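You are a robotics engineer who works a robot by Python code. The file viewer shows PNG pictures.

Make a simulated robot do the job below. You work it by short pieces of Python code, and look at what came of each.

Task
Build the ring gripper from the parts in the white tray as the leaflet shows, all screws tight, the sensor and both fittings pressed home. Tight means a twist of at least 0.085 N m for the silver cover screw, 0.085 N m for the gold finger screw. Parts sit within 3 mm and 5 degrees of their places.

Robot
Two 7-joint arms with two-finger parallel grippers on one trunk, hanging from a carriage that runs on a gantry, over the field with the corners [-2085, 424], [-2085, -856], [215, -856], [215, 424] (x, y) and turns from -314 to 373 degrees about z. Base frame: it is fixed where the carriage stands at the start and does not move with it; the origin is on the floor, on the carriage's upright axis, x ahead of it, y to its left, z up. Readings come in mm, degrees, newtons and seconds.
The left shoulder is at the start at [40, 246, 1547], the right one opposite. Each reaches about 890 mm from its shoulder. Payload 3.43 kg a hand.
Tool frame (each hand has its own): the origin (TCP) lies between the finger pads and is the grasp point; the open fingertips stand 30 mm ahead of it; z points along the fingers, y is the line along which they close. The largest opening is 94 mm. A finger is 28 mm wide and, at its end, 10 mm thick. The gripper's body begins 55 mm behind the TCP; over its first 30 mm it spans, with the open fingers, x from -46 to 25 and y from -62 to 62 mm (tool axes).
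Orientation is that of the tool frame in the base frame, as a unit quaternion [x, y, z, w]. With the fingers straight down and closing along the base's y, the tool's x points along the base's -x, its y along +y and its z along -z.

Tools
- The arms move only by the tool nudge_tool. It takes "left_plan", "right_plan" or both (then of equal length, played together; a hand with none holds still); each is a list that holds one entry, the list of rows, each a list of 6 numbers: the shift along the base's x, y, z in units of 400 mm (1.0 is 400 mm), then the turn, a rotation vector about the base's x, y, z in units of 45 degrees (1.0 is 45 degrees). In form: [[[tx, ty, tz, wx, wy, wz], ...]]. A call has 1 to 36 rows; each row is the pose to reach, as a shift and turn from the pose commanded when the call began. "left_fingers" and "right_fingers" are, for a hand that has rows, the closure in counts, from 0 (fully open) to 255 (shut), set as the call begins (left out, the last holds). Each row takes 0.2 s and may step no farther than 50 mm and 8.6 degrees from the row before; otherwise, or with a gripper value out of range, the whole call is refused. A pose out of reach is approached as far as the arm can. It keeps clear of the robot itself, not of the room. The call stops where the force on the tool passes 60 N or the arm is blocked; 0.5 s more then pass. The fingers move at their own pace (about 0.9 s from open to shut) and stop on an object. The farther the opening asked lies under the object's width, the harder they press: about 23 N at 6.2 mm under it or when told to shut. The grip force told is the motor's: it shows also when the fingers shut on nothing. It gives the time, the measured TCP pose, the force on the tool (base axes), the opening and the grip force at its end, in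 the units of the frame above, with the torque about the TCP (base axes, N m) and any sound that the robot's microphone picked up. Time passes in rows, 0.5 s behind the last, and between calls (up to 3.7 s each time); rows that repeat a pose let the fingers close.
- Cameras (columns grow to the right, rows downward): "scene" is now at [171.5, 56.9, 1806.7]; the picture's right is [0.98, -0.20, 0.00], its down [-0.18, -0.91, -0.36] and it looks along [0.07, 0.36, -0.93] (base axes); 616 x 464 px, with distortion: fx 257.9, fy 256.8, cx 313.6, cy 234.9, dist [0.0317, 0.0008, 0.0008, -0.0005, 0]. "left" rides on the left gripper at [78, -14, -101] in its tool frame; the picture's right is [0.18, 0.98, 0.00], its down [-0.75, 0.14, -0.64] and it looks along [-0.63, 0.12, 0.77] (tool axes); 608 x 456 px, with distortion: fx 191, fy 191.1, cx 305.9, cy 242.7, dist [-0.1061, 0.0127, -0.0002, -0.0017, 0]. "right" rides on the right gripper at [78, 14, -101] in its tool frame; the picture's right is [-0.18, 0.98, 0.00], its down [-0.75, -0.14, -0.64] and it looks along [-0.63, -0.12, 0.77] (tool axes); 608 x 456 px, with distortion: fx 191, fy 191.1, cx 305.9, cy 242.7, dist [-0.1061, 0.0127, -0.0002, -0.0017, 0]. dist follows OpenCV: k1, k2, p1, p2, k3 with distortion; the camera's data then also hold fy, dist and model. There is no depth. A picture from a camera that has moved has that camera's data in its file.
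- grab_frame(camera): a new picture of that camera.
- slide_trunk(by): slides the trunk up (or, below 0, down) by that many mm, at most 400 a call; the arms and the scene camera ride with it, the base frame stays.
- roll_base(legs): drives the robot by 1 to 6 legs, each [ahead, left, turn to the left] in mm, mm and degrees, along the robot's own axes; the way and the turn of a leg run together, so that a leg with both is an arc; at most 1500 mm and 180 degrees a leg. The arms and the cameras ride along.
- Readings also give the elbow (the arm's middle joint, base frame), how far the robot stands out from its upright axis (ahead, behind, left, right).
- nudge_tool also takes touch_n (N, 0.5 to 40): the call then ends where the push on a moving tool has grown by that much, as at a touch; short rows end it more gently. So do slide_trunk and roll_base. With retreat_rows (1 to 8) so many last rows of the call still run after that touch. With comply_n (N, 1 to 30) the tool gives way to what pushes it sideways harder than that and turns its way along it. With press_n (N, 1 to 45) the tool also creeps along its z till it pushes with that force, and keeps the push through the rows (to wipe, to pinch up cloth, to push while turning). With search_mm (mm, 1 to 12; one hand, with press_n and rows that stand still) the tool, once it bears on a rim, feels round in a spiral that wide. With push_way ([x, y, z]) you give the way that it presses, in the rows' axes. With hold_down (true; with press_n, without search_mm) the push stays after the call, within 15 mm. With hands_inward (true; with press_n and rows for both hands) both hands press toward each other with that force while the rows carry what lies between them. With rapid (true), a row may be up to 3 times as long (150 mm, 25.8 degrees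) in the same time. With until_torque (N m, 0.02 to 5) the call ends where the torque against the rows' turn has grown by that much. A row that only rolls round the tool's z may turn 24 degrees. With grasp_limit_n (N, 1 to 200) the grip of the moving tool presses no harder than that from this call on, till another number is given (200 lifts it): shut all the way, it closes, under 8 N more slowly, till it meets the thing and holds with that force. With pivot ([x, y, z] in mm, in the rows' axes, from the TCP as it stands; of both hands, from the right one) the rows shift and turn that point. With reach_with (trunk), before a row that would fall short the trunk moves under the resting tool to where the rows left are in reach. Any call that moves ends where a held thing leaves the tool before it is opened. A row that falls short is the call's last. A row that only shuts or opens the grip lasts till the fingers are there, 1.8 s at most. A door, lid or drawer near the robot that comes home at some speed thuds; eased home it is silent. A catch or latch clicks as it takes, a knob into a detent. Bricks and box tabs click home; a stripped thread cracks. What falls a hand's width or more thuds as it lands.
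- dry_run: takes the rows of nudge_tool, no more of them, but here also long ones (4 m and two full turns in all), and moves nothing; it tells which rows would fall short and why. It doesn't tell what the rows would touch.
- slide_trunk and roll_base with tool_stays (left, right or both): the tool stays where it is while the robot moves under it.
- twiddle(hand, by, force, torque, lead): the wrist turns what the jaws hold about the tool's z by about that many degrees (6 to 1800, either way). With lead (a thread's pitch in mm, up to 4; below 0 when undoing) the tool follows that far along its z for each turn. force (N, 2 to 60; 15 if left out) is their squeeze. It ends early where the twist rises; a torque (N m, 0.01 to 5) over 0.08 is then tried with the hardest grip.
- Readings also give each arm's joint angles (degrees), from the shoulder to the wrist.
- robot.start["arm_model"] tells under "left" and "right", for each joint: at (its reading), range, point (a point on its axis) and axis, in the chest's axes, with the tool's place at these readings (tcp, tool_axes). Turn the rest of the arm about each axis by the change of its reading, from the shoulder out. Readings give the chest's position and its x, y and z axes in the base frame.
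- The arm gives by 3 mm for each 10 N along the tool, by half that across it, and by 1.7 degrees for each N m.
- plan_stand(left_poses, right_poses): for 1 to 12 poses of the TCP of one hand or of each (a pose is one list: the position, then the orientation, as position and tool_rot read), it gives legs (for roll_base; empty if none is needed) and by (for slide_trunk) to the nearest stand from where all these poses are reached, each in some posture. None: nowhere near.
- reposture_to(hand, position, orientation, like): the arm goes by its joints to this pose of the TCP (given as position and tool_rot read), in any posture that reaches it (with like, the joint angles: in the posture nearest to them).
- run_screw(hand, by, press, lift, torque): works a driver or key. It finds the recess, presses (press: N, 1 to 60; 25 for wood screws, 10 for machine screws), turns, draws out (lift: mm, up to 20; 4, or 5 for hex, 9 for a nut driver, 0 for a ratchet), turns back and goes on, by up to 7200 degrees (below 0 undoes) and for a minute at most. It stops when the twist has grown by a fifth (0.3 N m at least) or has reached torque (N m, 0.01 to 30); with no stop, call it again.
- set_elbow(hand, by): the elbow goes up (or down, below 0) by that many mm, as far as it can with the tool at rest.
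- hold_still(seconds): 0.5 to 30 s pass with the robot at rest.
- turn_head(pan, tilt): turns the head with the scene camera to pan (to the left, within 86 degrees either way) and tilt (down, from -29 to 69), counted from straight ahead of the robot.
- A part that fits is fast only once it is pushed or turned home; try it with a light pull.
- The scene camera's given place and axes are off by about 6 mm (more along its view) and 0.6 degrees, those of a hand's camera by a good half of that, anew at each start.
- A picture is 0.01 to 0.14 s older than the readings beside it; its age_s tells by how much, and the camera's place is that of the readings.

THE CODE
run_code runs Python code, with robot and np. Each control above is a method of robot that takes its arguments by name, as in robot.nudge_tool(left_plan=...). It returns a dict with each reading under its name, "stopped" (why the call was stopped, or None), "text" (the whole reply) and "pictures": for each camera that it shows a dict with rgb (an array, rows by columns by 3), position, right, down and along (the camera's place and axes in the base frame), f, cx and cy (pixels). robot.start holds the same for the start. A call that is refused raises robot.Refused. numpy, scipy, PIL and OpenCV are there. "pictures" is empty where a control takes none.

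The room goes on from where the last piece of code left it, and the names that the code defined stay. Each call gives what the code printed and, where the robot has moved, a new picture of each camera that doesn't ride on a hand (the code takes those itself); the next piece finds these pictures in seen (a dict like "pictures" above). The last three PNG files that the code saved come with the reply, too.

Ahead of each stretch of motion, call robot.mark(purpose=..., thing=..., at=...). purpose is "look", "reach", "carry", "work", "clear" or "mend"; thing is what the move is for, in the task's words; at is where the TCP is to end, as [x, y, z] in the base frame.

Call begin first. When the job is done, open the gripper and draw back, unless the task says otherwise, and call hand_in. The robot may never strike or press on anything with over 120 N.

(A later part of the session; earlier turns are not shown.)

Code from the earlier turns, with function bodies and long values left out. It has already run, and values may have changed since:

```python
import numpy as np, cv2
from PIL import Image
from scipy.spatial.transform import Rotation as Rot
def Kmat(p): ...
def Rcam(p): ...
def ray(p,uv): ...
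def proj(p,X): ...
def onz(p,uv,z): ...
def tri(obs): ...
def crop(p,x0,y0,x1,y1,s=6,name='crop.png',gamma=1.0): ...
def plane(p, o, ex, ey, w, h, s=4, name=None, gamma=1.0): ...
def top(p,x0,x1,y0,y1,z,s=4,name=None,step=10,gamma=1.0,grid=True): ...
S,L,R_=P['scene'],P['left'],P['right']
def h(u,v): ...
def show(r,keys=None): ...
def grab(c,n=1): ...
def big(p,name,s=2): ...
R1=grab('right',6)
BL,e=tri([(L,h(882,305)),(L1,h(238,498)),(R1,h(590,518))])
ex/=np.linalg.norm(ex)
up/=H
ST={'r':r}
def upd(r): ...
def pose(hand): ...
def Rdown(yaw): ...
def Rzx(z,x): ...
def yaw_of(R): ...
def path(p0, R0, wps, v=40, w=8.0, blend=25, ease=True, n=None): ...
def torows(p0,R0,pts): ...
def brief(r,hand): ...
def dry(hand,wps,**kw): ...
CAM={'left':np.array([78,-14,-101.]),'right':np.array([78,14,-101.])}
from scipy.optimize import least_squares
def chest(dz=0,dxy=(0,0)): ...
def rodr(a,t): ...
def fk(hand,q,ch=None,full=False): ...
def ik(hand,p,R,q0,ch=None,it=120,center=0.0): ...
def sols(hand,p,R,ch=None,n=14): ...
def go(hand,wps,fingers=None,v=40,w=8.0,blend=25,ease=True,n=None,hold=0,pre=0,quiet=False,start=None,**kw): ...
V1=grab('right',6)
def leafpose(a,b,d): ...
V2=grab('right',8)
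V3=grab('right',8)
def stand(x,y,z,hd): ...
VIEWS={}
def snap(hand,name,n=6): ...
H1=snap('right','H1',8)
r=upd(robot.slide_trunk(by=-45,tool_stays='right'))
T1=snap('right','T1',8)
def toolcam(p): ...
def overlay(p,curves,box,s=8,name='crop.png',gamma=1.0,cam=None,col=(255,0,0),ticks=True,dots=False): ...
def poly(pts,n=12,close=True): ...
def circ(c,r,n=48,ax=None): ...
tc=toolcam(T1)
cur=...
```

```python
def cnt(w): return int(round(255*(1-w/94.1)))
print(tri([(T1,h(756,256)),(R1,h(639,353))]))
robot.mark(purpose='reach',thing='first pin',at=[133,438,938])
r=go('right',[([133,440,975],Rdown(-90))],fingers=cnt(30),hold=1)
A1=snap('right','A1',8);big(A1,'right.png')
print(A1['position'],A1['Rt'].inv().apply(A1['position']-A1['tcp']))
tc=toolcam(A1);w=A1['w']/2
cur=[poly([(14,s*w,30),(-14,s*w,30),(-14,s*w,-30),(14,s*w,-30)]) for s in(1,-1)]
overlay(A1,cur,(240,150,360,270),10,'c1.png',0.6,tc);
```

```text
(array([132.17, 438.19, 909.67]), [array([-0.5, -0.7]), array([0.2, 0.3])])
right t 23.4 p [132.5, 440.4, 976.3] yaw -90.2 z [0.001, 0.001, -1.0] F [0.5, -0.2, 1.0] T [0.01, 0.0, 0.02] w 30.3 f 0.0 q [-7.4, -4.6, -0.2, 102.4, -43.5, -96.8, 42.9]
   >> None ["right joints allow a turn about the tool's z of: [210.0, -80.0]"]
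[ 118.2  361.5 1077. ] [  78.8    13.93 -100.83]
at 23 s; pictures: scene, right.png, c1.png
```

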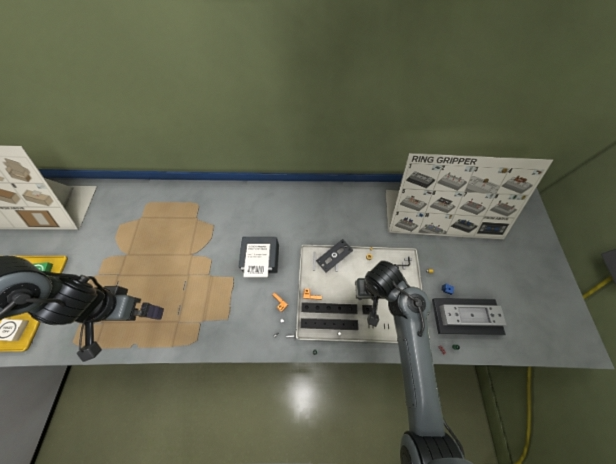

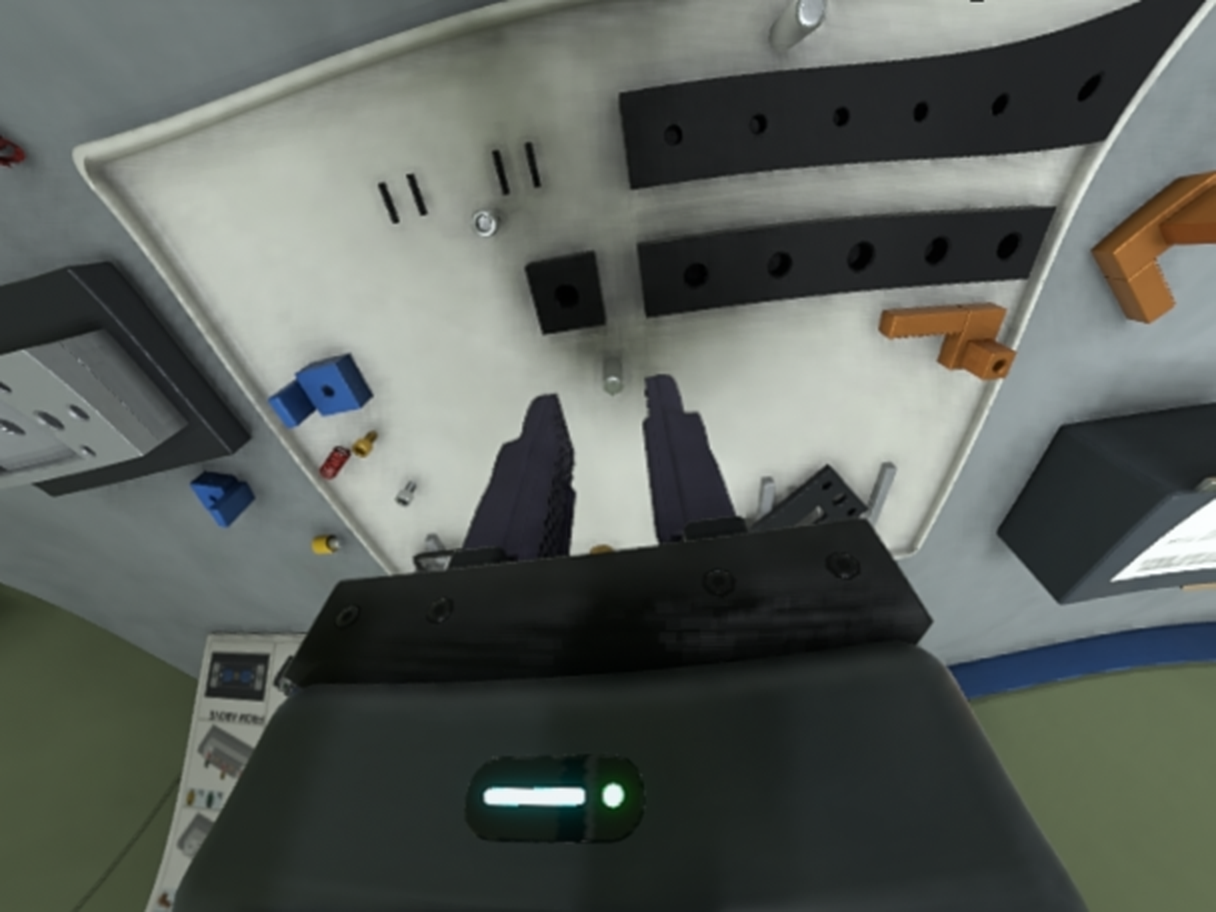

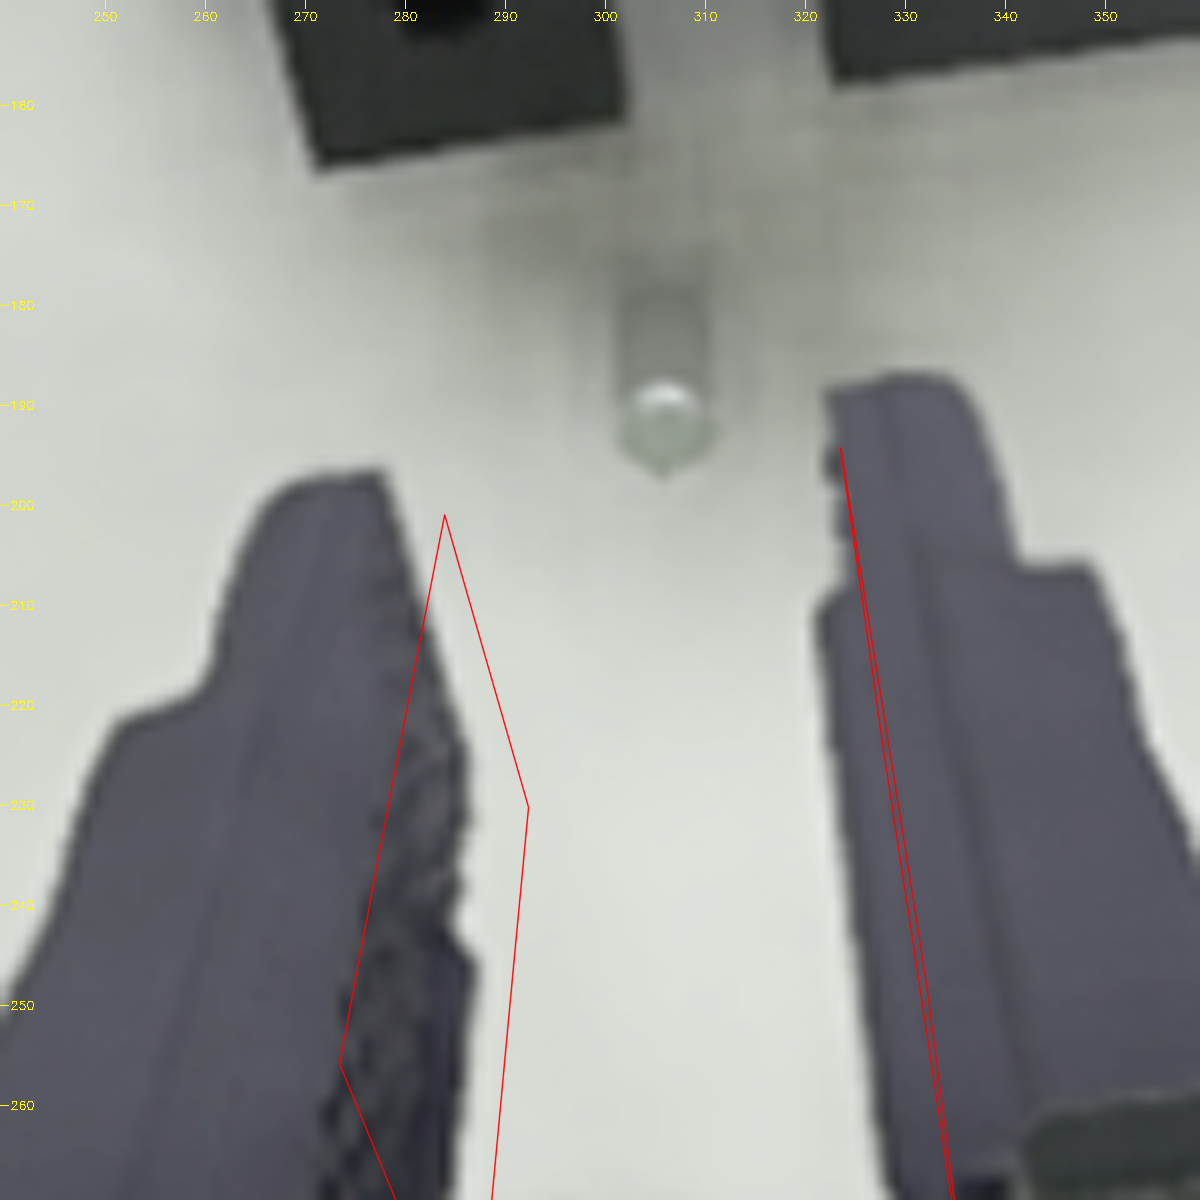

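```python
from scipy.ndimage import gaussian_filter, map_coordinates
MOUNT={}
Rm_nom={'right':Rot.from_matrix([H1['Rt'].as_matrix().T@Rcam(H1),T1['Rt'].as_matrix().T@Rcam(T1),A1['Rt'].as_matrix().T@Rcam(A1),Rot.from_quat([0,1,0,0]).as_matrix().T@Rcam(R_)]).mean().as_matrix()}
Rm_nom['left']=np.diag([1,-1,1.])@Rm_nom['right']@np.diag([-1,1,1.])
print(Rm_nom['left'],Rot.from_quat(robot.start['left_tool_rot']).as_matrix().T@Rcam(L))
def tool_of(p,hand):
    Rt=Rcam(p)@Rm_nom[hand].T; return p['position']-Rt@CAM[hand],Rt
def mk(p,pos,Rc):
    q=dict(p); q['position']=np.array(pos,float); q['right'],q['down'],q['along']=Rc[:,0],Rc[:,1],Rc[:,2]; return q
def gray(p):
    if 'g' not in p: p['g']=p['rgb'].astype(np.float32).mean(2)
    return p['g']
def patch(p,X,e1,e2,half,s):
    t=np.arange(-int(half*s),int(half*s)+1)/s; u,v=np.meshgrid(t,t)
    uv=proj(p,np.array(X,float)+u[...,None]*e1+v[...,None]*e2).astype(np.float32)
    ok=(uv[...,0]>0)&(uv[...,0]<607)&(uv[...,1]>0)&(uv[...,1]<455)
    return cv2.remap(gray(p),uv[...,0],uv[...,1],cv2.INTER_CUBIC),ok.mean()
def match(ref,p,X,e1,e2,half,srch=8,s=2,blur=1.0):
    a,o1=patch(ref,X,e1,e2,half,s); b,o2=patch(p,X,e1,e2,half+srch,s)
    if o1<1 or o2<0.9: return None
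    a=cv2.GaussianBlur(a,(0,0),blur*s);b=cv2.GaussianBlur(b,(0,0),blur*s)
    c=cv2.matchTemplate(b,a,cv2.TM_CCOEFF_NORMED); j,i=np.unravel_index(c.argmax(),c.shape)
    if min(i,j)==0 or max(i,j)==c.shape[0]-1: return None
    dx=0.5*(c[j,i-1]-c[j,i+1])/(c[j,i-1]-2*c[j,i]+c[j,i+1]);dy=0.5*(c[j-1,i]-c[j+1,i])/(c[j-1,i]-2*c[j,i]+c[j+1,i])
    m=(c.shape[0]-1)/2
    return proj(p,np.array(X,float)+e1*(i+dx-m)/s+e2*(j+dy-m)/s),c[j,i]
EX,EY,EZ=np.eye(3)
views={'R0':R_,'R1':R1,'V1':V1,'V2':V2,'V3':V3,'H1':H1,'T1':T1,'A1':A1}
obs={}
def addf(name,refn,X,e1,e2,half,names,thr=0.85,**kw):
    o={refn:proj(views[refn],X)}
    for n in names:
        m=match(views[refn],views[n],X,e1,e2,half,**kw)
        if m is not None and m[1]>thr: o[n]=m[0]
    if len(o)>1: obs[name]=(np.array(X,float),o)
    return list(o)
for a in range(30,410,35):
    for b in range(25,280,35):
        addf(('lf',a,b),'V1',BL+ex*a+up*b,ex,up,18,['V2','V3','T1','A1','R0'],0.9,srch=12,blur=1.5)
from collections import Counter
print(Counter(n for k,v in obs.items() for n in v[1]))
for i,(u,v) in enumerate([(388,202),(417,194),(500,172),(533,164)]):
    print(addf(('mk',i),'A1',onz(A1,h(u,v),893),EX,EY,9,['R0','R1','T1'],srch=5))
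for i,(u,v) in enumerate([(620,94),(631,188),(646,316),(542,333),(605,324),(695,274),(779,264),(860,256),(936,250),(673,134),(758,124),(841,116),(566,295)]):
    print(i,addf(('blk',i),'A1',onz(A1,h(u,v),905),EX,EY,8,['R1','T1'],0.9,srch=6))
for i,(x,y) in enumerate([(390,381.5),(412.5,381.5),(412.5,400.7),(412.3,362.2),(521.5,381.2),(543.7,381.2),(521.7,400.5),(521.7,362)]):
    print(i,addf(('hs',i),'H1',[x,y,935],EX,EY,7,['R0','R1','T1','A1'],0.7,srch=7))
```

```text
[[ 0.19 -0.75 -0.63]
 [ 0.98  0.14  0.12]
 [ 0.   -0.64  0.77]] [[ 0.18 -0.75 -0.63]
 [ 0.98  0.14  0.12]
 [-0.   -0.64  0.77]]
Counter({'V1': 42, 'V3': 21, 'R0': 12, 'V2': 11})
['A1', 'R1', 'T1']
['A1', 'R1']
['A1', 'R1']
['A1', 'R1']
0 ['A1', 'R1']
1 ['A1', 'R1', 'T1']
2 ['A1', 'R1', 'T1']
3 ['A1', 'R1', 'T1']
4 ['A1', 'R1', 'T1']
5 ['A1', 'R1', 'T1']
6 ['A1', 'R1', 'T1']
7 ['A1', 'R1', 'T1']
8 ['A1', 'R1', 'T1']
9 ['A1', 'R1']
10 ['A1', 'R1']
11 ['A1', 'R1']
12 ['A1', 'R1']
0 ['H1', 'R1', 'T1']
1 ['H1', 'R1', 'T1']
2 ['H1', 'R1', 'T1']
3 ['H1', 'R1', 'T1']
4 ['H1', 'R1']
5 ['H1', 'R1']
6 ['H1', 'R0', 'R1']
7 ['H1', 'R1']
at 23 s; pictures: none, as the robot has not moved
```

```python
TP={n:tool_of(v,'right') for n,v in views.items()}
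vn=list(views); fn=list(obs)
fing=[(94.1,1,-1,(237.2,204.0)),(94.1,-1,-1,(249.4,232.7)),(94.1,1,1,(367.5,181.3)),(94.1,-1,1,(367.8,214.7)),(30.3,1,-1,(278.2,196.1)),(30.3,1,1,(321.6,188.2))]
def run_ba(wf,free_f=False):
    def res(x):
        dt=x[:3];Rm=Rm_nom['right']@Rot.from_rotvec(x[3:6]*1e-3).as_matrix();g,hw,zt=x[6:9]
        dv=x[9:9+6*len(vn)].reshape(-1,6);X=x[9+6*len(vn):].reshape(-1,3);out=[dt/3,x[3:6]/5,[g/5,(hw-14)/0.5,(zt-30)/0.5],(dv[:,:3]/0.8).ravel(),(dv[:,3:]/1.2).ravel()]
        for i,n in enumerate(vn):
            t,Rt=TP[n];Rt=Rot.from_rotvec(dv[i,3:]*1e-3).as_matrix()@Rt
            c=mk(views[n],t+dv[i,:3]+Rt@(CAM['right']+dt),Rt@Rm)
            idx=[j for j,f in enumerate(fn) if n in obs[f][1]]
            if idx: out.append(((proj(c,X[idx])-np.array([obs[fn[j]][1][n] for j in idx]))/0.3).ravel())
        c=mk(A1,CAM['right']+dt,Rm)
        for w,sx,sy,uv in fing: out.append((proj(c,[sx*hw,sy*(w+g)/2,zt])-uv)/0.3*wf)
        return np.concatenate(out)
    x0=np.r_[np.zeros(6),0,14,30,np.zeros(6*len(vn)),np.concatenate([obs[f][0] for f in fn])]
    s=least_squares(res,x0,loss='soft_l1',max_nfev=25)
    cov=np.linalg.inv(s.jac.T@s.jac)
    print('dt',s.x[:3],'rot mrad',s.x[3:6],'g,hw,zt',s.x[6:9],'sd',np.sqrt(np.diag(cov))[:9],'rms',np.sqrt(np.mean(s.fun**2)),'fing',s.fun[-12:]*0.3)
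    return s
s0=run_ba(0.0);s1=run_ba(1.0)
print(dict(zip(vn,s1.x[9:9+6*len(vn)].reshape(-1,6))))
X=s1.x[9+6*len(vn):].reshape(-1,3)
for f,x in zip(fn,X):
    if f[0]!='lf': print(f,x)
```

```text
dt [-1.32 -0.41  3.4 ] rot mrad [ 0.75 -0.49  1.07] g,hw,zt [ 0. 14. 30.] sd [2.94 2.74 3.35 3.28 3.28 3.07 5.   0.5  0.5 ] rms 1.05210632835596 fing [ 0.  0.  0.  0.  0.  0. -0.  0.  0.  0.  0.  0.]
dt [-4.97  1.65  2.28] rot mrad [ 2.88 -1.36 -1.02] g,hw,zt [ 4.45 14.21 31.78] sd [1.43 0.66 2.58 4.21 3.42 2.05 1.78 0.27 2.83] rms 1.2662557442744453 fing [ 0.37 -0.07  1.27  0.15  0.08 -0.05 -0.43  0.07 -1.01  0.37  1.89  0.16]
{'R0': array([ 0.45, -4.18, -0.12, -3.2 , -0.01, -2.37]), 'R1': array([ 0.6 , -1.09, -1.36, -0.27,  0.  , -2.84]), 'V1': array([ 1.53, -1.38, -2.48, -0.08,  0.27,  0.63]), 'V2': array([ 6.95,  2.2 , -1.09,  0.11, -1.12, -0.06]), 'V3': array([-3.13,  1.1 , -3.28,  0.02,  0.21,  0.37]), 'H1': array([ 0.49, -3.92, -0.08, -0.14, -0.1 ,  0.43]), 'T1': array([-1.16, -4.35,  1.51, -0.8 , -0.13,  2.94]), 'A1': array([ 1.01, -2.68,  1.76, -0.12,  0.52,  0.06])}
('mk', 0) [208.89 347.56 892.81]
('mk', 1) [196.44 347.83 891.36]
('mk', 2) [160.24 348.91 892.04]
('mk', 3) [146.63 349.24 892.55]
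('blk', 0) [109.87 335.53 902.87]
('blk', 1) [110.9  365.03 895.65]
('blk', 2) [112.89 413.49 900.99]
('blk', 3) [160.39 411.86 901.49]
('blk', 4) [131.   413.05 904.22]
('blk', 5) [ 90.4  399.25 905.91]
('blk', 6) [ 55.62 400.41 905.39]
('blk', 7) [ 20.75 401.58 904.96]
('blk', 8) [-14.04 402.44 904.84]
('blk', 9) [ 94.2  350.76 906.98]
('blk', 10) [ 64.45 351.91 907.14]
('blk', 11) [ 34.75 352.6  907.37]
('blk', 12) [144.7  397.91 904.75]
('hs', 0) [389.95 381.88 935.64]
('hs', 1) [412.13 381.79 936.17]
('hs', 2) [411.98 400.73 935.21]
('hs', 3) [411.83 362.99 935.69]
('hs', 4) [519.16 381.65 935.71]
('hs', 5) [542.18 381.76 933.66]
('hs', 6) [520.04 400.76 934.18]
('hs', 7) [519.37 362.81 935.69]
at 23 s; pictures: none, as the robot has not moved
```

```python
def ba(views,obs,fing,hand='right',wf=1.0,intr=0.0,sp=0.8,sr=1.2,verbose=True,smount=(3,6)):
    vn=list(views); fn=list(obs); TP={n:tool_of(v,hand) for n,v in views.items()}
    idxs={n:[j for j,f in enumerate(fn) if n in obs[f][1]] for n in vn}
    uvs={n:np.array([obs[fn[j]][1][n] for j in idxs[n]]) for n in vn}
    v0=views[vn[0]];NP=13
    def cams(x):
        dt=x[:3];Rm=Rm_nom[hand]@Rot.from_rotvec(x[3:6]*1e-3).as_matrix()
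        dv=x[NP:NP+6*len(vn)].reshape(-1,6)
        b={'f':v0['f']*(1+x[9]*intr/100),'fy':v0['fy']*(1+x[9]*intr/100),'cx':v0['cx']+x[10]*intr,'cy':v0['cy']+x[11]*intr,'dist':v0['dist']+[x[12]*intr/100,0,0,0,0]}
        C={}
        for i,n in enumerate(vn):
            t,Rt=TP[n];Rt=Rot.from_rotvec(dv[i,3:]*1e-3).as_matrix()@Rt
            C[n]=mk(b,t+dv[i,:3]+Rt@(CAM[hand]+dt),Rt@Rm)
        return C,mk(b,CAM[hand]+dt,Rm),dv
    def res(x):
        g,hw,zt=x[6:9];C,c,dv=cams(x);X=x[NP+6*len(vn):].reshape(-1,3)
        out=[x[:3]/smount[0],x[3:6]/smount[1],[g/5,(hw-14)/0.5,(zt-30)/0.5],x[9:13],(dv[:,:3]/sp).ravel(),(dv[:,3:]/sr).ravel()]
        for n in vn:
            if idxs[n]:
                e=((proj(C[n],X[idxs[n]])-uvs[n])/0.3).ravel(); out.append(e/(1+e*e/4)**.25)
        for w,sx,sy,uv in fing: out.append((proj(c,[sx*hw,sy*(w+g)/2,zt])-uv)/0.4*wf)
        return np.concatenate(out)
    x0=np.r_[np.zeros(6),0,14,30,np.zeros(4),np.zeros(6*len(vn)),np.concatenate([obs[f][0] for f in fn])]
    s=least_squares(res,x0,method='lm',max_nfev=6000)
    cov=np.linalg.pinv(s.jac.T@s.jac);C,c,dv=cams(s.x);X=s.x[NP+6*len(vn):].reshape(-1,3)
    print('dt',s.x[:3],'rot',s.x[3:6],'g,hw,zt',s.x[6:9],'intr',s.x[9:13]*intr,'cost',round(s.cost,1),'\n sd',np.sqrt(np.diag(cov))[:13])
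    if verbose:
        for i,n in enumerate(vn):
            if idxs[n]:
                e=proj(C[n],X[idxs[n]])-uvs[n]; print('  ',n,dv[i],'n',len(e),'rms %.2f max %.2f'%(np.sqrt((e**2).mean()),np.abs(e).max()))
        if fing: print('   fing',s.fun[-2*len(fing):]*0.4)
    return s,C,c,dict(zip(fn,X))
o=ba(views,obs,fing,wf=0)
o=ba(views,obs,fing,wf=0,intr=2)
o=ba(views,obs,fing,wf=1,intr=2)
```

```text
dt [-5.36  3.23  3.39] rot [-1.12  0.57 -3.24] g,hw,zt [-0. 14. 30.] intr [ 0. -0.  0.  0.] cost 42.1 
 sd [1.2  2.   1.69 2.5  1.86 1.86 5.   0.5  0.5  1.   1.   1.   1.  ]
   R0 [ 0.2   0.01  0.05 -0.16  0.   -0.16] n 13 rms 0.14 max 0.33
   R1 [-0.26  0.02 -0.38 -0.07  0.2   0.03] n 25 rms 0.22 max 0.92
   V1 [ 0.18 -0.02  0.19  0.09  0.07 -0.23] n 42 rms 0.13 max 0.62
   V2 [-0.04  0.12 -0.16  0.1  -0.47  0.16] n 11 rms 0.07 max 0.18
   V3 [-0.04  0.01  0.26 -0.09  0.06  0.1 ] n 21 rms 0.08 max 0.25
   H1 [ 0.09  0.11 -0.53  0.1  -0.    0.01] n 8 rms 0.06 max 0.14
   T1 [-0.01 -0.52  0.66 -0.26 -0.66 -0.07] n 13 rms 0.42 max 1.91
   A1 [-0.12  0.26 -0.08  0.12  0.62 -0.05] n 17 rms 0.21 max 0.86
   fing [-0.  0.  0.  0. -0.  0. -0.  0. -0.  0. -0.  0.]
dt [-4.13  3.03  2.73] rot [-1.87 -0.1  -2.72] g,hw,zt [ 0. 14. 30.] intr [ 0.52 -0.23  0.19 -0.02] cost 40.8 
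 sd [1.45 2.06 2.12 3.47 2.5  1.93 5.   0.5  0.5  0.16 0.37 0.4  0.04]
   R0 [ 0.17  0.04  0.11 -0.07 -0.11 -0.05] n 13 rms 0.12 max 0.38
   R1 [-0.15 -0.32 -0.05 -0.27 -0.06 -0.31] n 25 rms 0.22 max 0.93
   V1 [ 0.13 -0.27  0.13  0.05  0.11 -0.27] n 42 rms 0.13 max 0.61
   V2 [-0.08  0.3  -0.22  0.12 -0.52  0.13] n 11 rms 0.07 max 0.18
   V3 [ 0.11  0.05  0.33 -0.06  0.13  0.09] n 21 rms 0.08 max 0.23
   H1 [-0.26  0.13 -0.55  0.1   0.08  0.06] n 8 rms 0.05 max 0.11
   T1 [ 0.04 -0.39  0.43 -0.21 -0.52  0.13] n 13 rms 0.42 max 1.88
   A1 [ 0.05  0.47 -0.19  0.17  0.6  -0.01] n 17 rms 0.21 max 0.87
   fing [ 0.  0.  0.  0. -0.  0. -0.  0. -0.  0. -0.  0.]
dt [-6.53  0.98  4.22] rot [ 0.12  1.57 -1.54] g,hw,zt [ 1.84 13.76 29.84] intr [ 0.29 -0.21 -0.12 -0.08] cost 47.4 
 sd [0.63 0.43 1.06 3.42 2.34 1.34 0.51 0.16 0.49 0.15 0.36 0.38 0.03]
   R0 [-0.14  0.37  0.28  0.51  0.    0.24] n 13 rms 0.13 max 0.35
   R1 [ 0.08 -0.24  0.01 -0.2  -0.24 -0.36] n 25 rms 0.22 max 0.92
   V1 [ 0.13 -0.25  0.01  0.11  0.39 -0.57] n 42 rms 0.13 max 0.57
   V2 [-0.05  0.45 -0.41  0.1  -0.6   0.08] n 11 rms 0.07 max 0.18
   V3 [-0.11 -0.25  0.27 -0.08 -0.03  0.26] n 21 rms 0.08 max 0.25
   H1 [ 0.22 -0.03 -0.45  0.08 -0.04  0.08] n 8 rms 0.07 max 0.13
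   T1 [ 0.06 -0.37  0.34 -0.19 -0.6   0.08] n 13 rms 0.41 max 1.86
   A1 [-0.19  0.32 -0.06  0.14  0.68  0.02] n 17 rms 0.21 max 0.87
   fing [-0.27 -0.19  0.62 -0.02  0.04 -0.04 -0.58 -0.04 -0.3   0.07  0.5   0.31]
at 23 s; pictures: none, as the robot has not moved
```

```python
obs2={k:v for k,v in obs.items() if k not in[('blk',1),('blk',2),('blk',3),('blk',4),('blk',0)]}
s,C,c,X=ba(views,obs2,fing,wf=1,intr=0,sp=0.4,sr=0.8,smount=(5,6))
for f,x in X.items():
    if f[0]!='lf': print(f,x)
MOUNT['right']=(c['position'].copy(),Rcam(c))
def cal(p,hand='right'):
    t,Rt=tool_of(p,hand); q=mk(p,t+Rt@MOUNT[hand][0],Rt@MOUNT[hand][1]); q['t']=t;q['R']=Rot.from_matrix(Rt); return q
def tcam(p,hand='right'): return mk(p,*MOUNT[hand])
cH1,cT1,cA1,cR1=[cal(v) for v in(H1,T1,A1,R1)]
top(cH1,370,560,340,425,937,8,'t1.png',10,grid=False)
overlay(T1,[],(355,110,395,145),24,'c1.png');overlay(A1,[],(286,168,326,203),24,'c2.png');
```

```text
dt [-6.6   0.95  4.19] rot [-0.72  2.9  -1.77] g,hw,zt [ 1.98 13.78 29.76] intr [-0.  0. -0. -0.] cost 27.5 
 sd [0.4  0.26 0.65 1.58 1.17 0.85 0.42 0.15 0.48 1.   1.   1.   1.  ]
   R0 [-0.01  0.11  0.16  0.48 -0.08  0.08] n 13 rms 0.14 max 0.34
   R1 [-0.04 -0.05 -0.12 -0.1  -0.03 -0.04] n 20 rms 0.12 max 0.37
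   V1 [ 0.14 -0.06  0.02  0.1   0.06 -0.25] n 42 rms 0.13 max 0.60
   V2 [ 0.01  0.15 -0.29  0.03 -0.42  0.03] n 11 rms 0.07 max 0.18
   V3 [-0.15 -0.16  0.14 -0.04  0.08  0.02] n 21 rms 0.08 max 0.24
   H1 [ 0.07  0.19 -0.22  0.12 -0.02  0.06] n 8 rms 0.10 max 0.27
   T1 [ 0.31 -0.51  0.31 -0.34 -0.34 -0.33] n 9 rms 0.10 max 0.22
   A1 [-0.33  0.33  0.    0.16  0.23  0.23] n 12 rms 0.07 max 0.19
   fing [-0.26 -0.22  0.63 -0.06  0.01 -0.01 -0.64 -0.03 -0.36  0.07  0.57  0.3 ]
('mk', 0) [210.13 352.96 884.73]
('mk', 1) [196.78 353.32 884.41]
('mk', 2) [160.01 354.27 885.1 ]
('mk', 3) [146.14 354.55 885.82]
('blk', 5) [ 88.38 405.71 896.31]
('blk', 6) [ 52.34 406.83 895.69]
('blk', 7) [ 16.11 408.   895.12]
('blk', 8) [-19.85 408.81 895.09]
('blk', 9) [ 93.3 356.  903.4]
('blk', 10) [ 63.03 356.95 901.97]
('blk', 11) [ 32.8  357.51 901.71]
('blk', 12) [144.41 404.51 895.72]
('hs', 0) [389.77 388.23 933.44]
('hs', 1) [411.97 388.17 933.82]
('hs', 2) [411.77 407.07 933.03]
('hs', 3) [411.71 369.43 933.13]
('hs', 4) [518.3  388.27 934.91]
('hs', 5) [541.71 388.52 931.93]
('hs', 6) [518.51 407.02 934.84]
('hs', 7) [518.46 369.61 935.04]
at 23 s; pictures: t1.png, c1.png, c2.png
```

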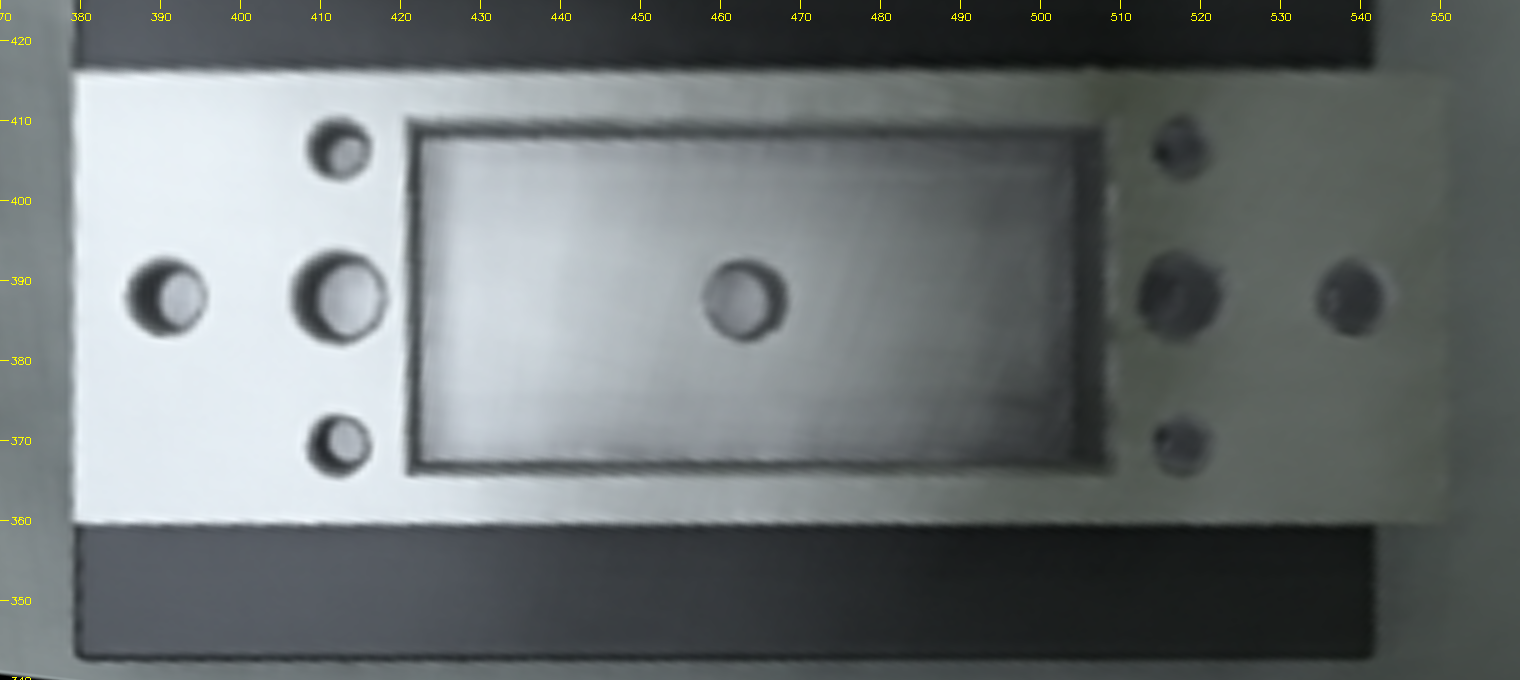

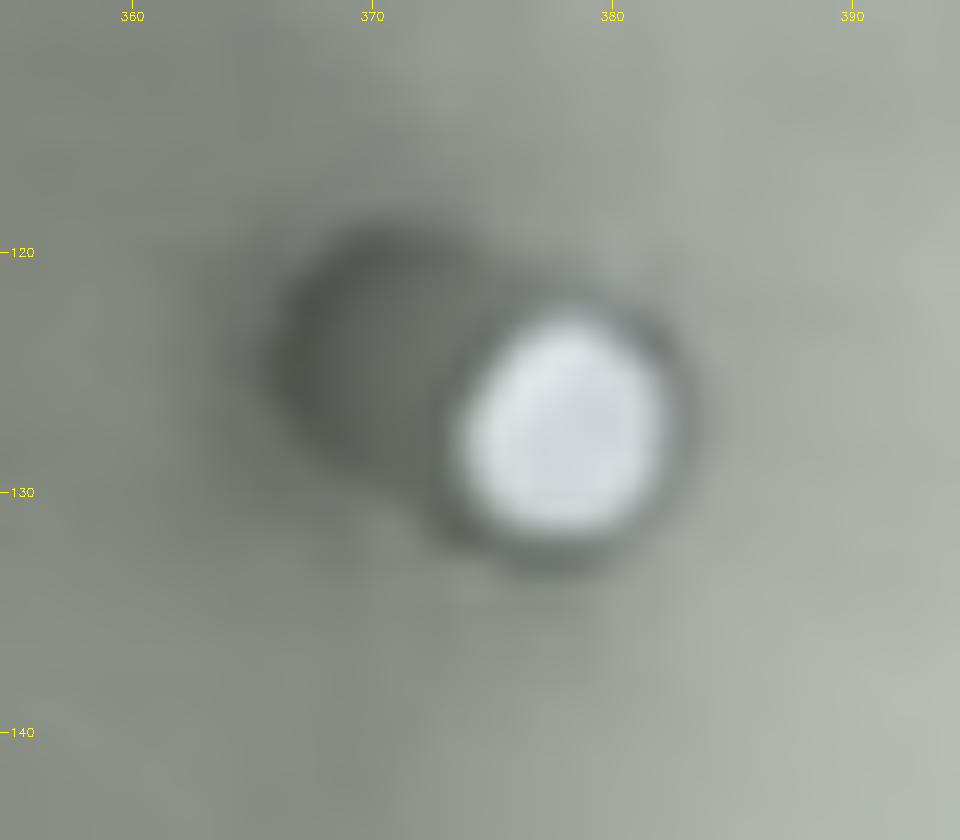

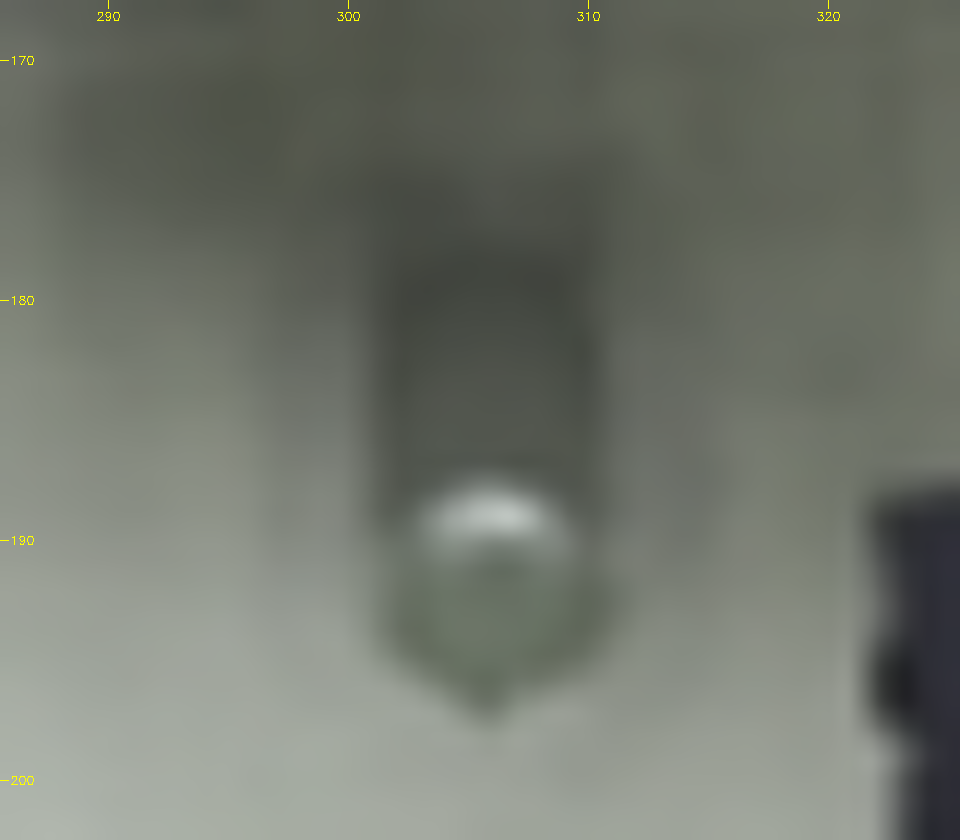

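```python
Xp,e=tri([(cT1,(378.1,127.4)),(cA1,(305.8,192.5))]);print(Xp,e,onz(cT1,(370.8,123.8),885))
def edge_pts(p,curve,normal,rng=2.5,sign=0,sig=0.6):
    # measure the strongest edge along the normal near each model point; returns pixels and strengths
    g=gaussian_filter(gray(p),sig); t=np.linspace(-rng,rng,41)
    P3=curve[:,None,:]+t[None,:,None]*normal[:,None,:]; uv=proj(p,P3)
    val=map_coordinates(g,[uv[...,1],uv[...,0]],order=3,mode='nearest'); d=np.gradient(val,axis=1)/(t[1]-t[0])
    d=np.abs(d) if sign==0 else d*sign
    k=d.argmax(1); ok=(k>0)&(k<40)&(uv[:,20,0]>2)&(uv[:,20,0]<605)&(uv[:,20,1]>2)
    i=np.arange(len(k)); kk=np.clip(k,1,39); den=d[i,kk-1]-2*d[i,kk]+d[i,kk+1]
    off=t[kk]+np.where(den<0,0.5*(d[i,kk-1]-d[i,kk+1])/np.where(den<0,den,-1),0)*(t[1]-t[0])
    return curve+off[:,None]*normal,d[i,kk],ok
def fit_circle(p,c,r,rng=2.0,sign=0,mask=None,it=2,fixr=False):
    c=np.array(c,float)
    for _ in range(it):
        t=np.linspace(0,2*np.pi,48,endpoint=False)
        if mask is not None: t=t[np.abs((np.degrees(t)-mask[0]+180)%360-180)<mask[1]]
        n=np.c_[np.cos(t),np.sin(t),0*t]; Q,w,ok=edge_pts(p,c+r*n,n,rng,sign)
        Q=Q[ok];w=np.sqrt(np.clip(w[ok],0,np.median(w)))+1e-6; w=w/w.mean()
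        s=least_squares(lambda x:np.r_[(np.hypot(Q[:,0]-x[0],Q[:,1]-x[1])-x[2])*w,(x[2]-r)*(100 if fixr else 0)],[c[0],c[1],r],loss='cauchy',f_scale=0.2)
        c[:2]=s.x[:2];r=s.x[2];rng=max(rng*0.7,1.0)
    return c,r,np.median(np.abs(s.fun))
holes={'fL':(390,388,5.2),'pL':(412,388,6),'sLB':(412,407,4.2),'sLF':(412,369.3,4.2),'pR':(518.5,388,6),'fR':(541,388,5.2),'sRB':(518.5,407,4.2),'sRF':(518.5,369.3,4.2)}
for k,(x,y,r) in holes.items():
    o=[]
    for nm,cv_ in(('H1',cH1),('T1',cT1),('A1',cA1)):
        if nm!='H1' and x>450: continue
        c_,r_,e=fit_circle(cv_,[x,y,933.5],r,1.8,1); o.append((cv_,proj(cv_,c_))); print(k,nm,c_,round(r_,2),round(e,2))
    if len(o)>1: print('   tri',tri(o))
top(cT1,350,530,340,440,933.5,8,'t1.png',10,grid=False)
top(cH1,350,570,340,440,933.5,7,'t2.png',10,grid=False)
overlay(cA1,[circ([*Xp[:2],z],4) for z in(885,Xp[2])],(286,168,326,203),20,'c2.png',dots=True);
```

```text
[131.53 444.1  909.44] [array([-0.3, -0.4]), array([0.3, 0.4])] [130.94 444.66 885.  ]
fL H1 [389.94 387.86 933.5 ] 5.02 0.07
fL T1 [388.96 388.62 933.5 ] 4.94 0.08
fL A1 [389.95 388.06 933.5 ] 4.02 0.15
   tri (array([389.81, 388.16, 933.2 ]), [array([0.1, 0.4]), array([-0.8, -0.4]), array([ 0.5, -0.1])])
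pL H1 [411.98 387.89 933.5 ] 6.08 0.08
pL T1 [409.59 388.84 933.5 ] 4.96 0.09
pL A1 [412.35 388.22 933.5 ] 5.14 0.15
   tri (array([411.74, 388.26, 932.91]), [array([0.2, 0.5]), array([-1.6, -0.2]), array([ 1.1, -0.4])])
sLB H1 [411.93 406.77 933.5 ] 3.99 0.08
sLB T1 [410.77 407.65 933.5 ] 3.85 0.07
sLB A1 [412.88 407.08 933.5 ] 3.58 0.13
   tri (array([411.83, 407.14, 933.38]), [array([0.1, 0.5]), array([-1. , -0.3]), array([ 0.8, -0.2])])
sLF H1 [411.92 368.98 933.5 ] 4.04 0.06
sLF T1 [410.77 369.62 933.5 ] 3.82 0.16
sLF A1 [413.21 367.77 933.5 ] 4.73 0.07
   tri (array([411.89, 368.74, 933.42]), [array([-0. , -0.4]), array([-2.3, -1. ]), array([2.8, 0.7])])
pR H1 [519.07 387.96 933.5 ] 5.31 0.16
fR H1 [540.81 387.76 933.5 ] 4.26 0.09
sRB H1 [519.84 407.06 933.5 ] 4.03 0.1
sRF H1 [519.23 368.48 933.5 ] 3.58 0.13
at 23 s; pictures: t1.png, t2.png, c2.png
```

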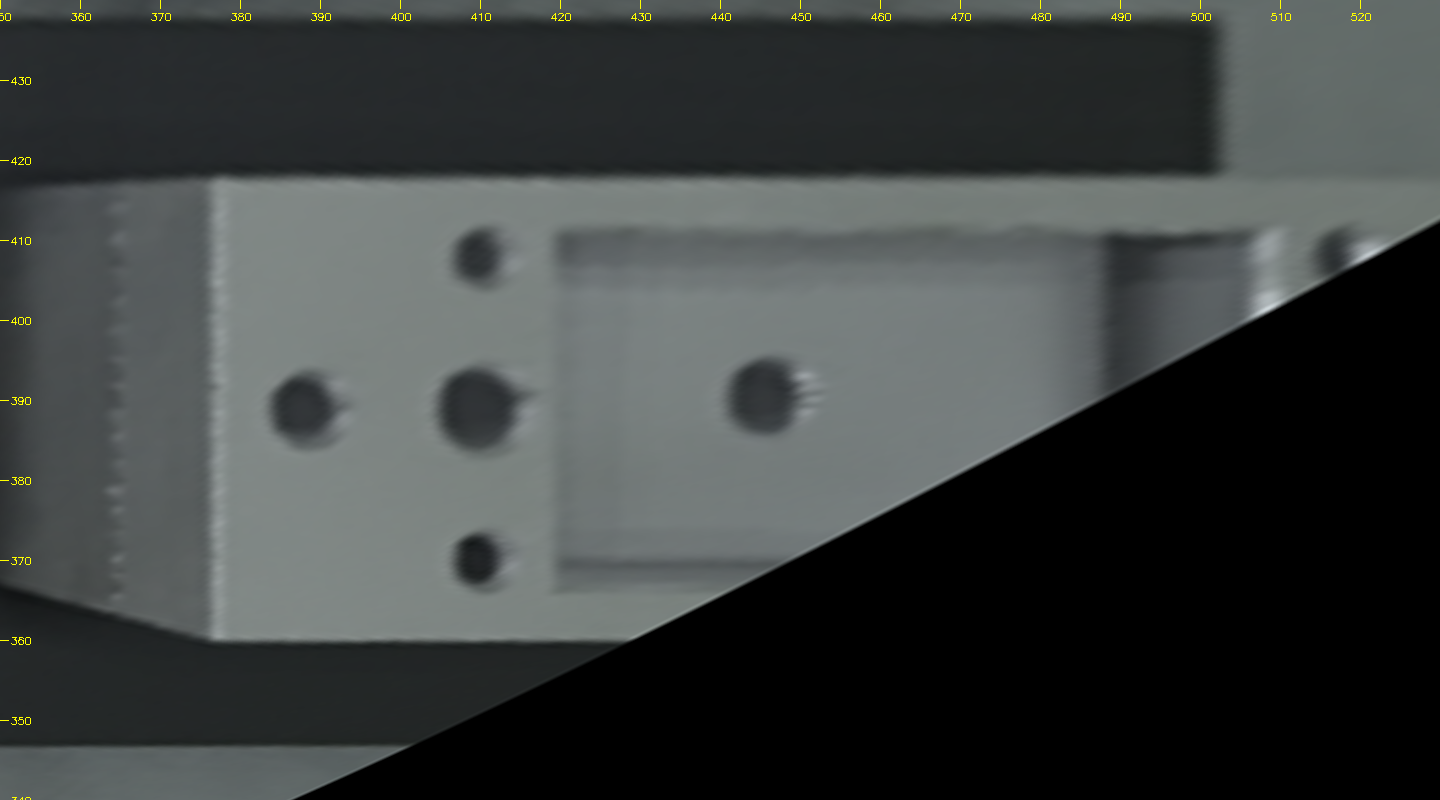

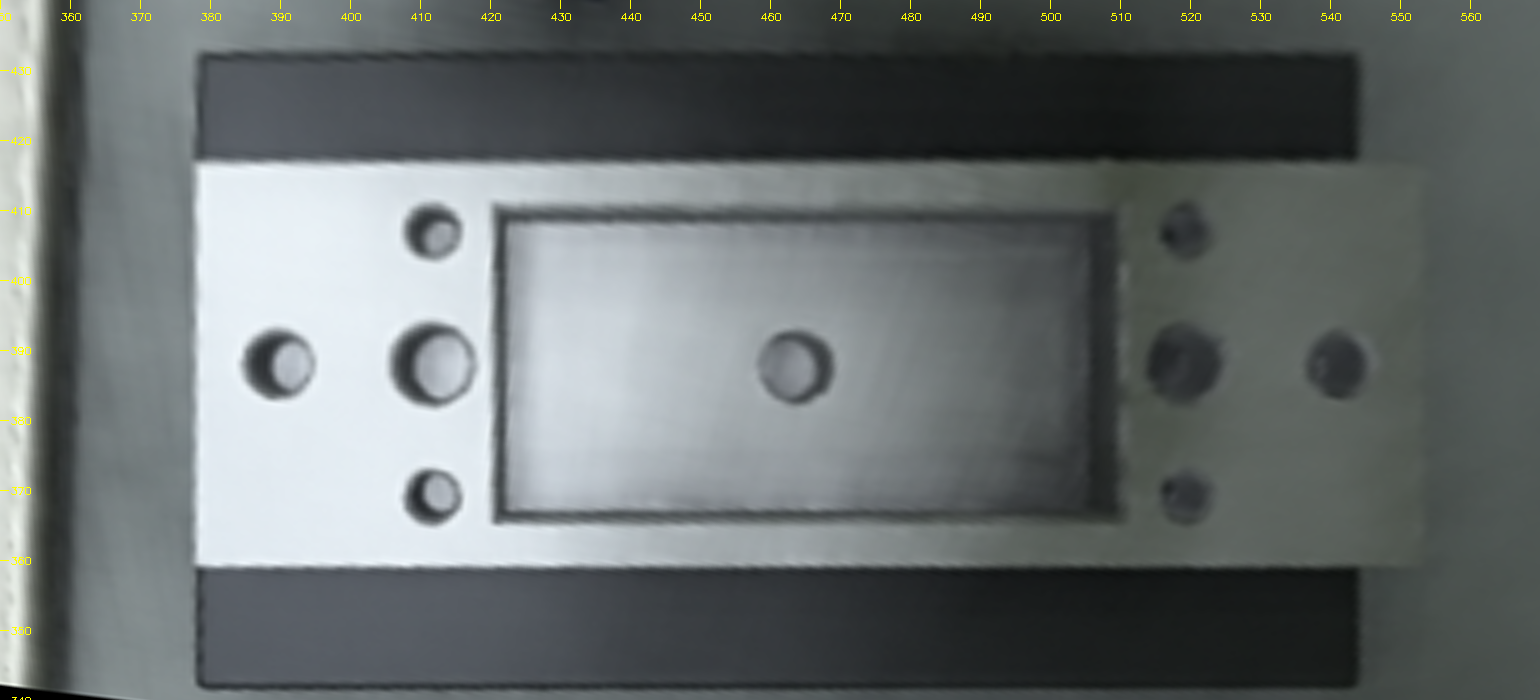

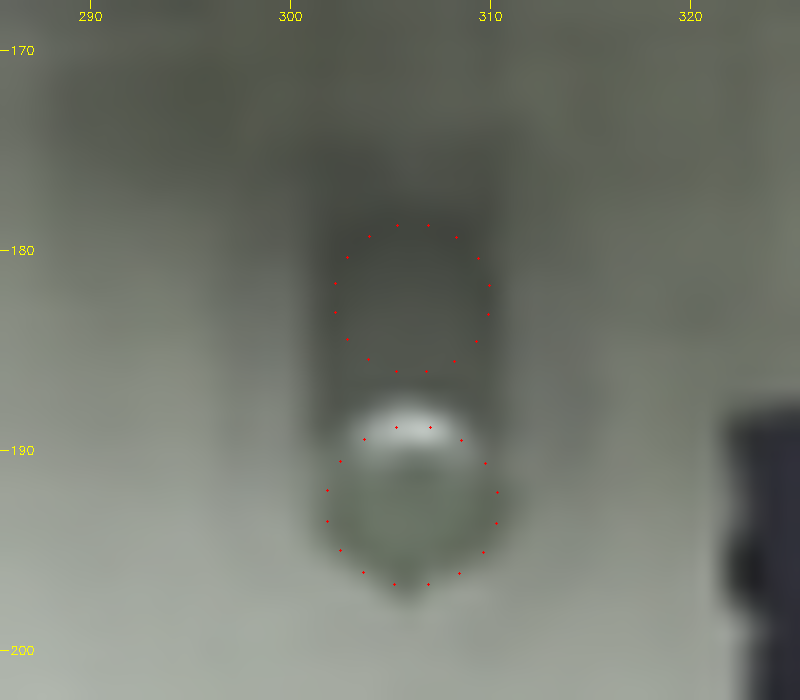

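```python
def pose(hand):
    p=robot.grab_frame(camera=hand)['pictures'][hand]; t,Rt=tool_of(p,hand); return t,Rot.from_matrix(Rt)
def brief(r,hand):
    p,R=pose(hand)
    print(hand,'t',r['t'],'p',np.round(p,1).tolist(),'yaw %.1f'%yaw_of(R),'z',np.round(R.as_matrix()[:,2],3).tolist(),'F',r[hand+'_wrist_force'],'T',r[hand+'_torque'],'w',r[hand+'_grip_width'],'f',r[hand+'_finger_force'],'q',np.round(r[hand+'_joint angles']).astype(int).tolist())
    ex=[l for l in r['text'].split('\n') if not l.startswith(('left_','right_','t:','trunk travel','robot x','stands out','chest ','head pan'))]
    if ex or r['stopped']: print('   >>',r['stopped'],ex)
def snap(hand,name,n=6):
    p=grab(hand,n); p['hand']=hand; p['w']=ST['r'][hand+'_grip_width']
    q=cal(p,hand) if hand in MOUNT else p
    q['raw']=p; VIEWS[name]=q; return q
def grip(hand,f,rows=1,**kw):
    r=upd(robot.nudge_tool(**{hand+'_plan':[[[0.]*6]*rows],hand+'_fingers':int(f)},**kw)); brief(r,hand); return r
def around(p,X,half=25):
    u,v=proj(p,X); return (u-half,v-half,u+half,v+half)
HC=np.array([465.9,387.9,933.0])
D90=Rdown(-90)
r=go('right',[([131.3,444.4,955],D90),([131.3,444.4,929.5],D90)],v=20,blend=10)
A2=snap('right','A2')
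overlay(A2,[circ([131.3,444.4,z],5) for z in(885,909.4)],(270,165,340,235),14,'c1.png',dots=True);
```

```text
right t 24.7 p [131.5, 445.2, 927.9] yaw -90.1 z [0.0, 0.0, -1.0] F [0.2, -0.2, 0.2] T [0.0, 0.03, 0.03] w 30.3 f 0.1 q [-5, 2, -7, 94, -40, -88, 47]
   >> None ["right joints allow a turn about the tool's z of: [230.0, -300.0]"]
at 25 s; pictures: scene, c1.png
```

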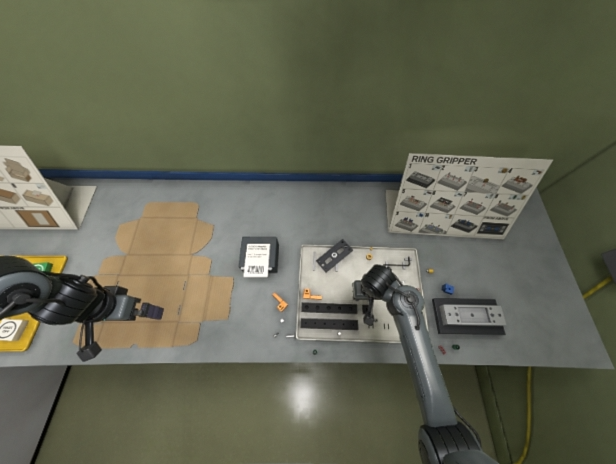

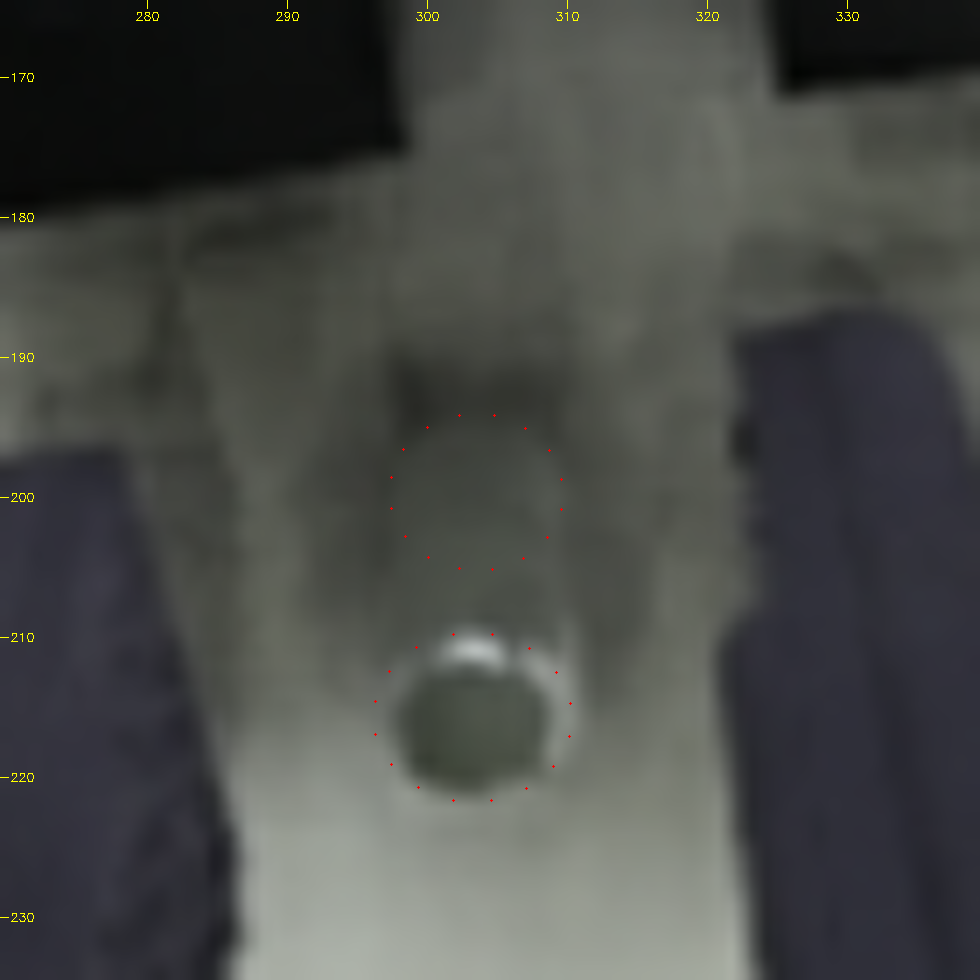

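```python
LOG=[]
def close_at(hand,p,R=None,f=255,hold=3,**kw):
    p0,R0=pose(hand); R=R0 if R is None else R
    rows=torows(p0,R0,[(np.array(p,float),R)]*(1+hold))
    r=upd(robot.nudge_tool(**{hand+'_plan':[rows],hand+'_fingers':int(f)},**kw)); brief(r,hand); return r
r=close_at('right',[131.3,444.4,929.8],D90)
A3=snap('right','A3')
overlay(A3,[circ([131.3,444.4,z],5) for z in(885,909.4)],(270,165,340,235),14,'c1.png',dots=True);
zpick=pose('right')[0][2]
```

```text
right t 25.5 p [133.3, 444.9, 932.3] yaw -90.1 z [0.002, 0.001, -1.0] F [0.0, 0.3, -0.6] T [-0.01, 0.03, 0.0] w 8.6 f 23.3 q [-5, 2, -6, 94, -40, -88, 47]
   >> None ["right joints allow a turn about the tool's z of: [240.0, -260.0]"]
at 26 s; pictures: scene, c1.png
```

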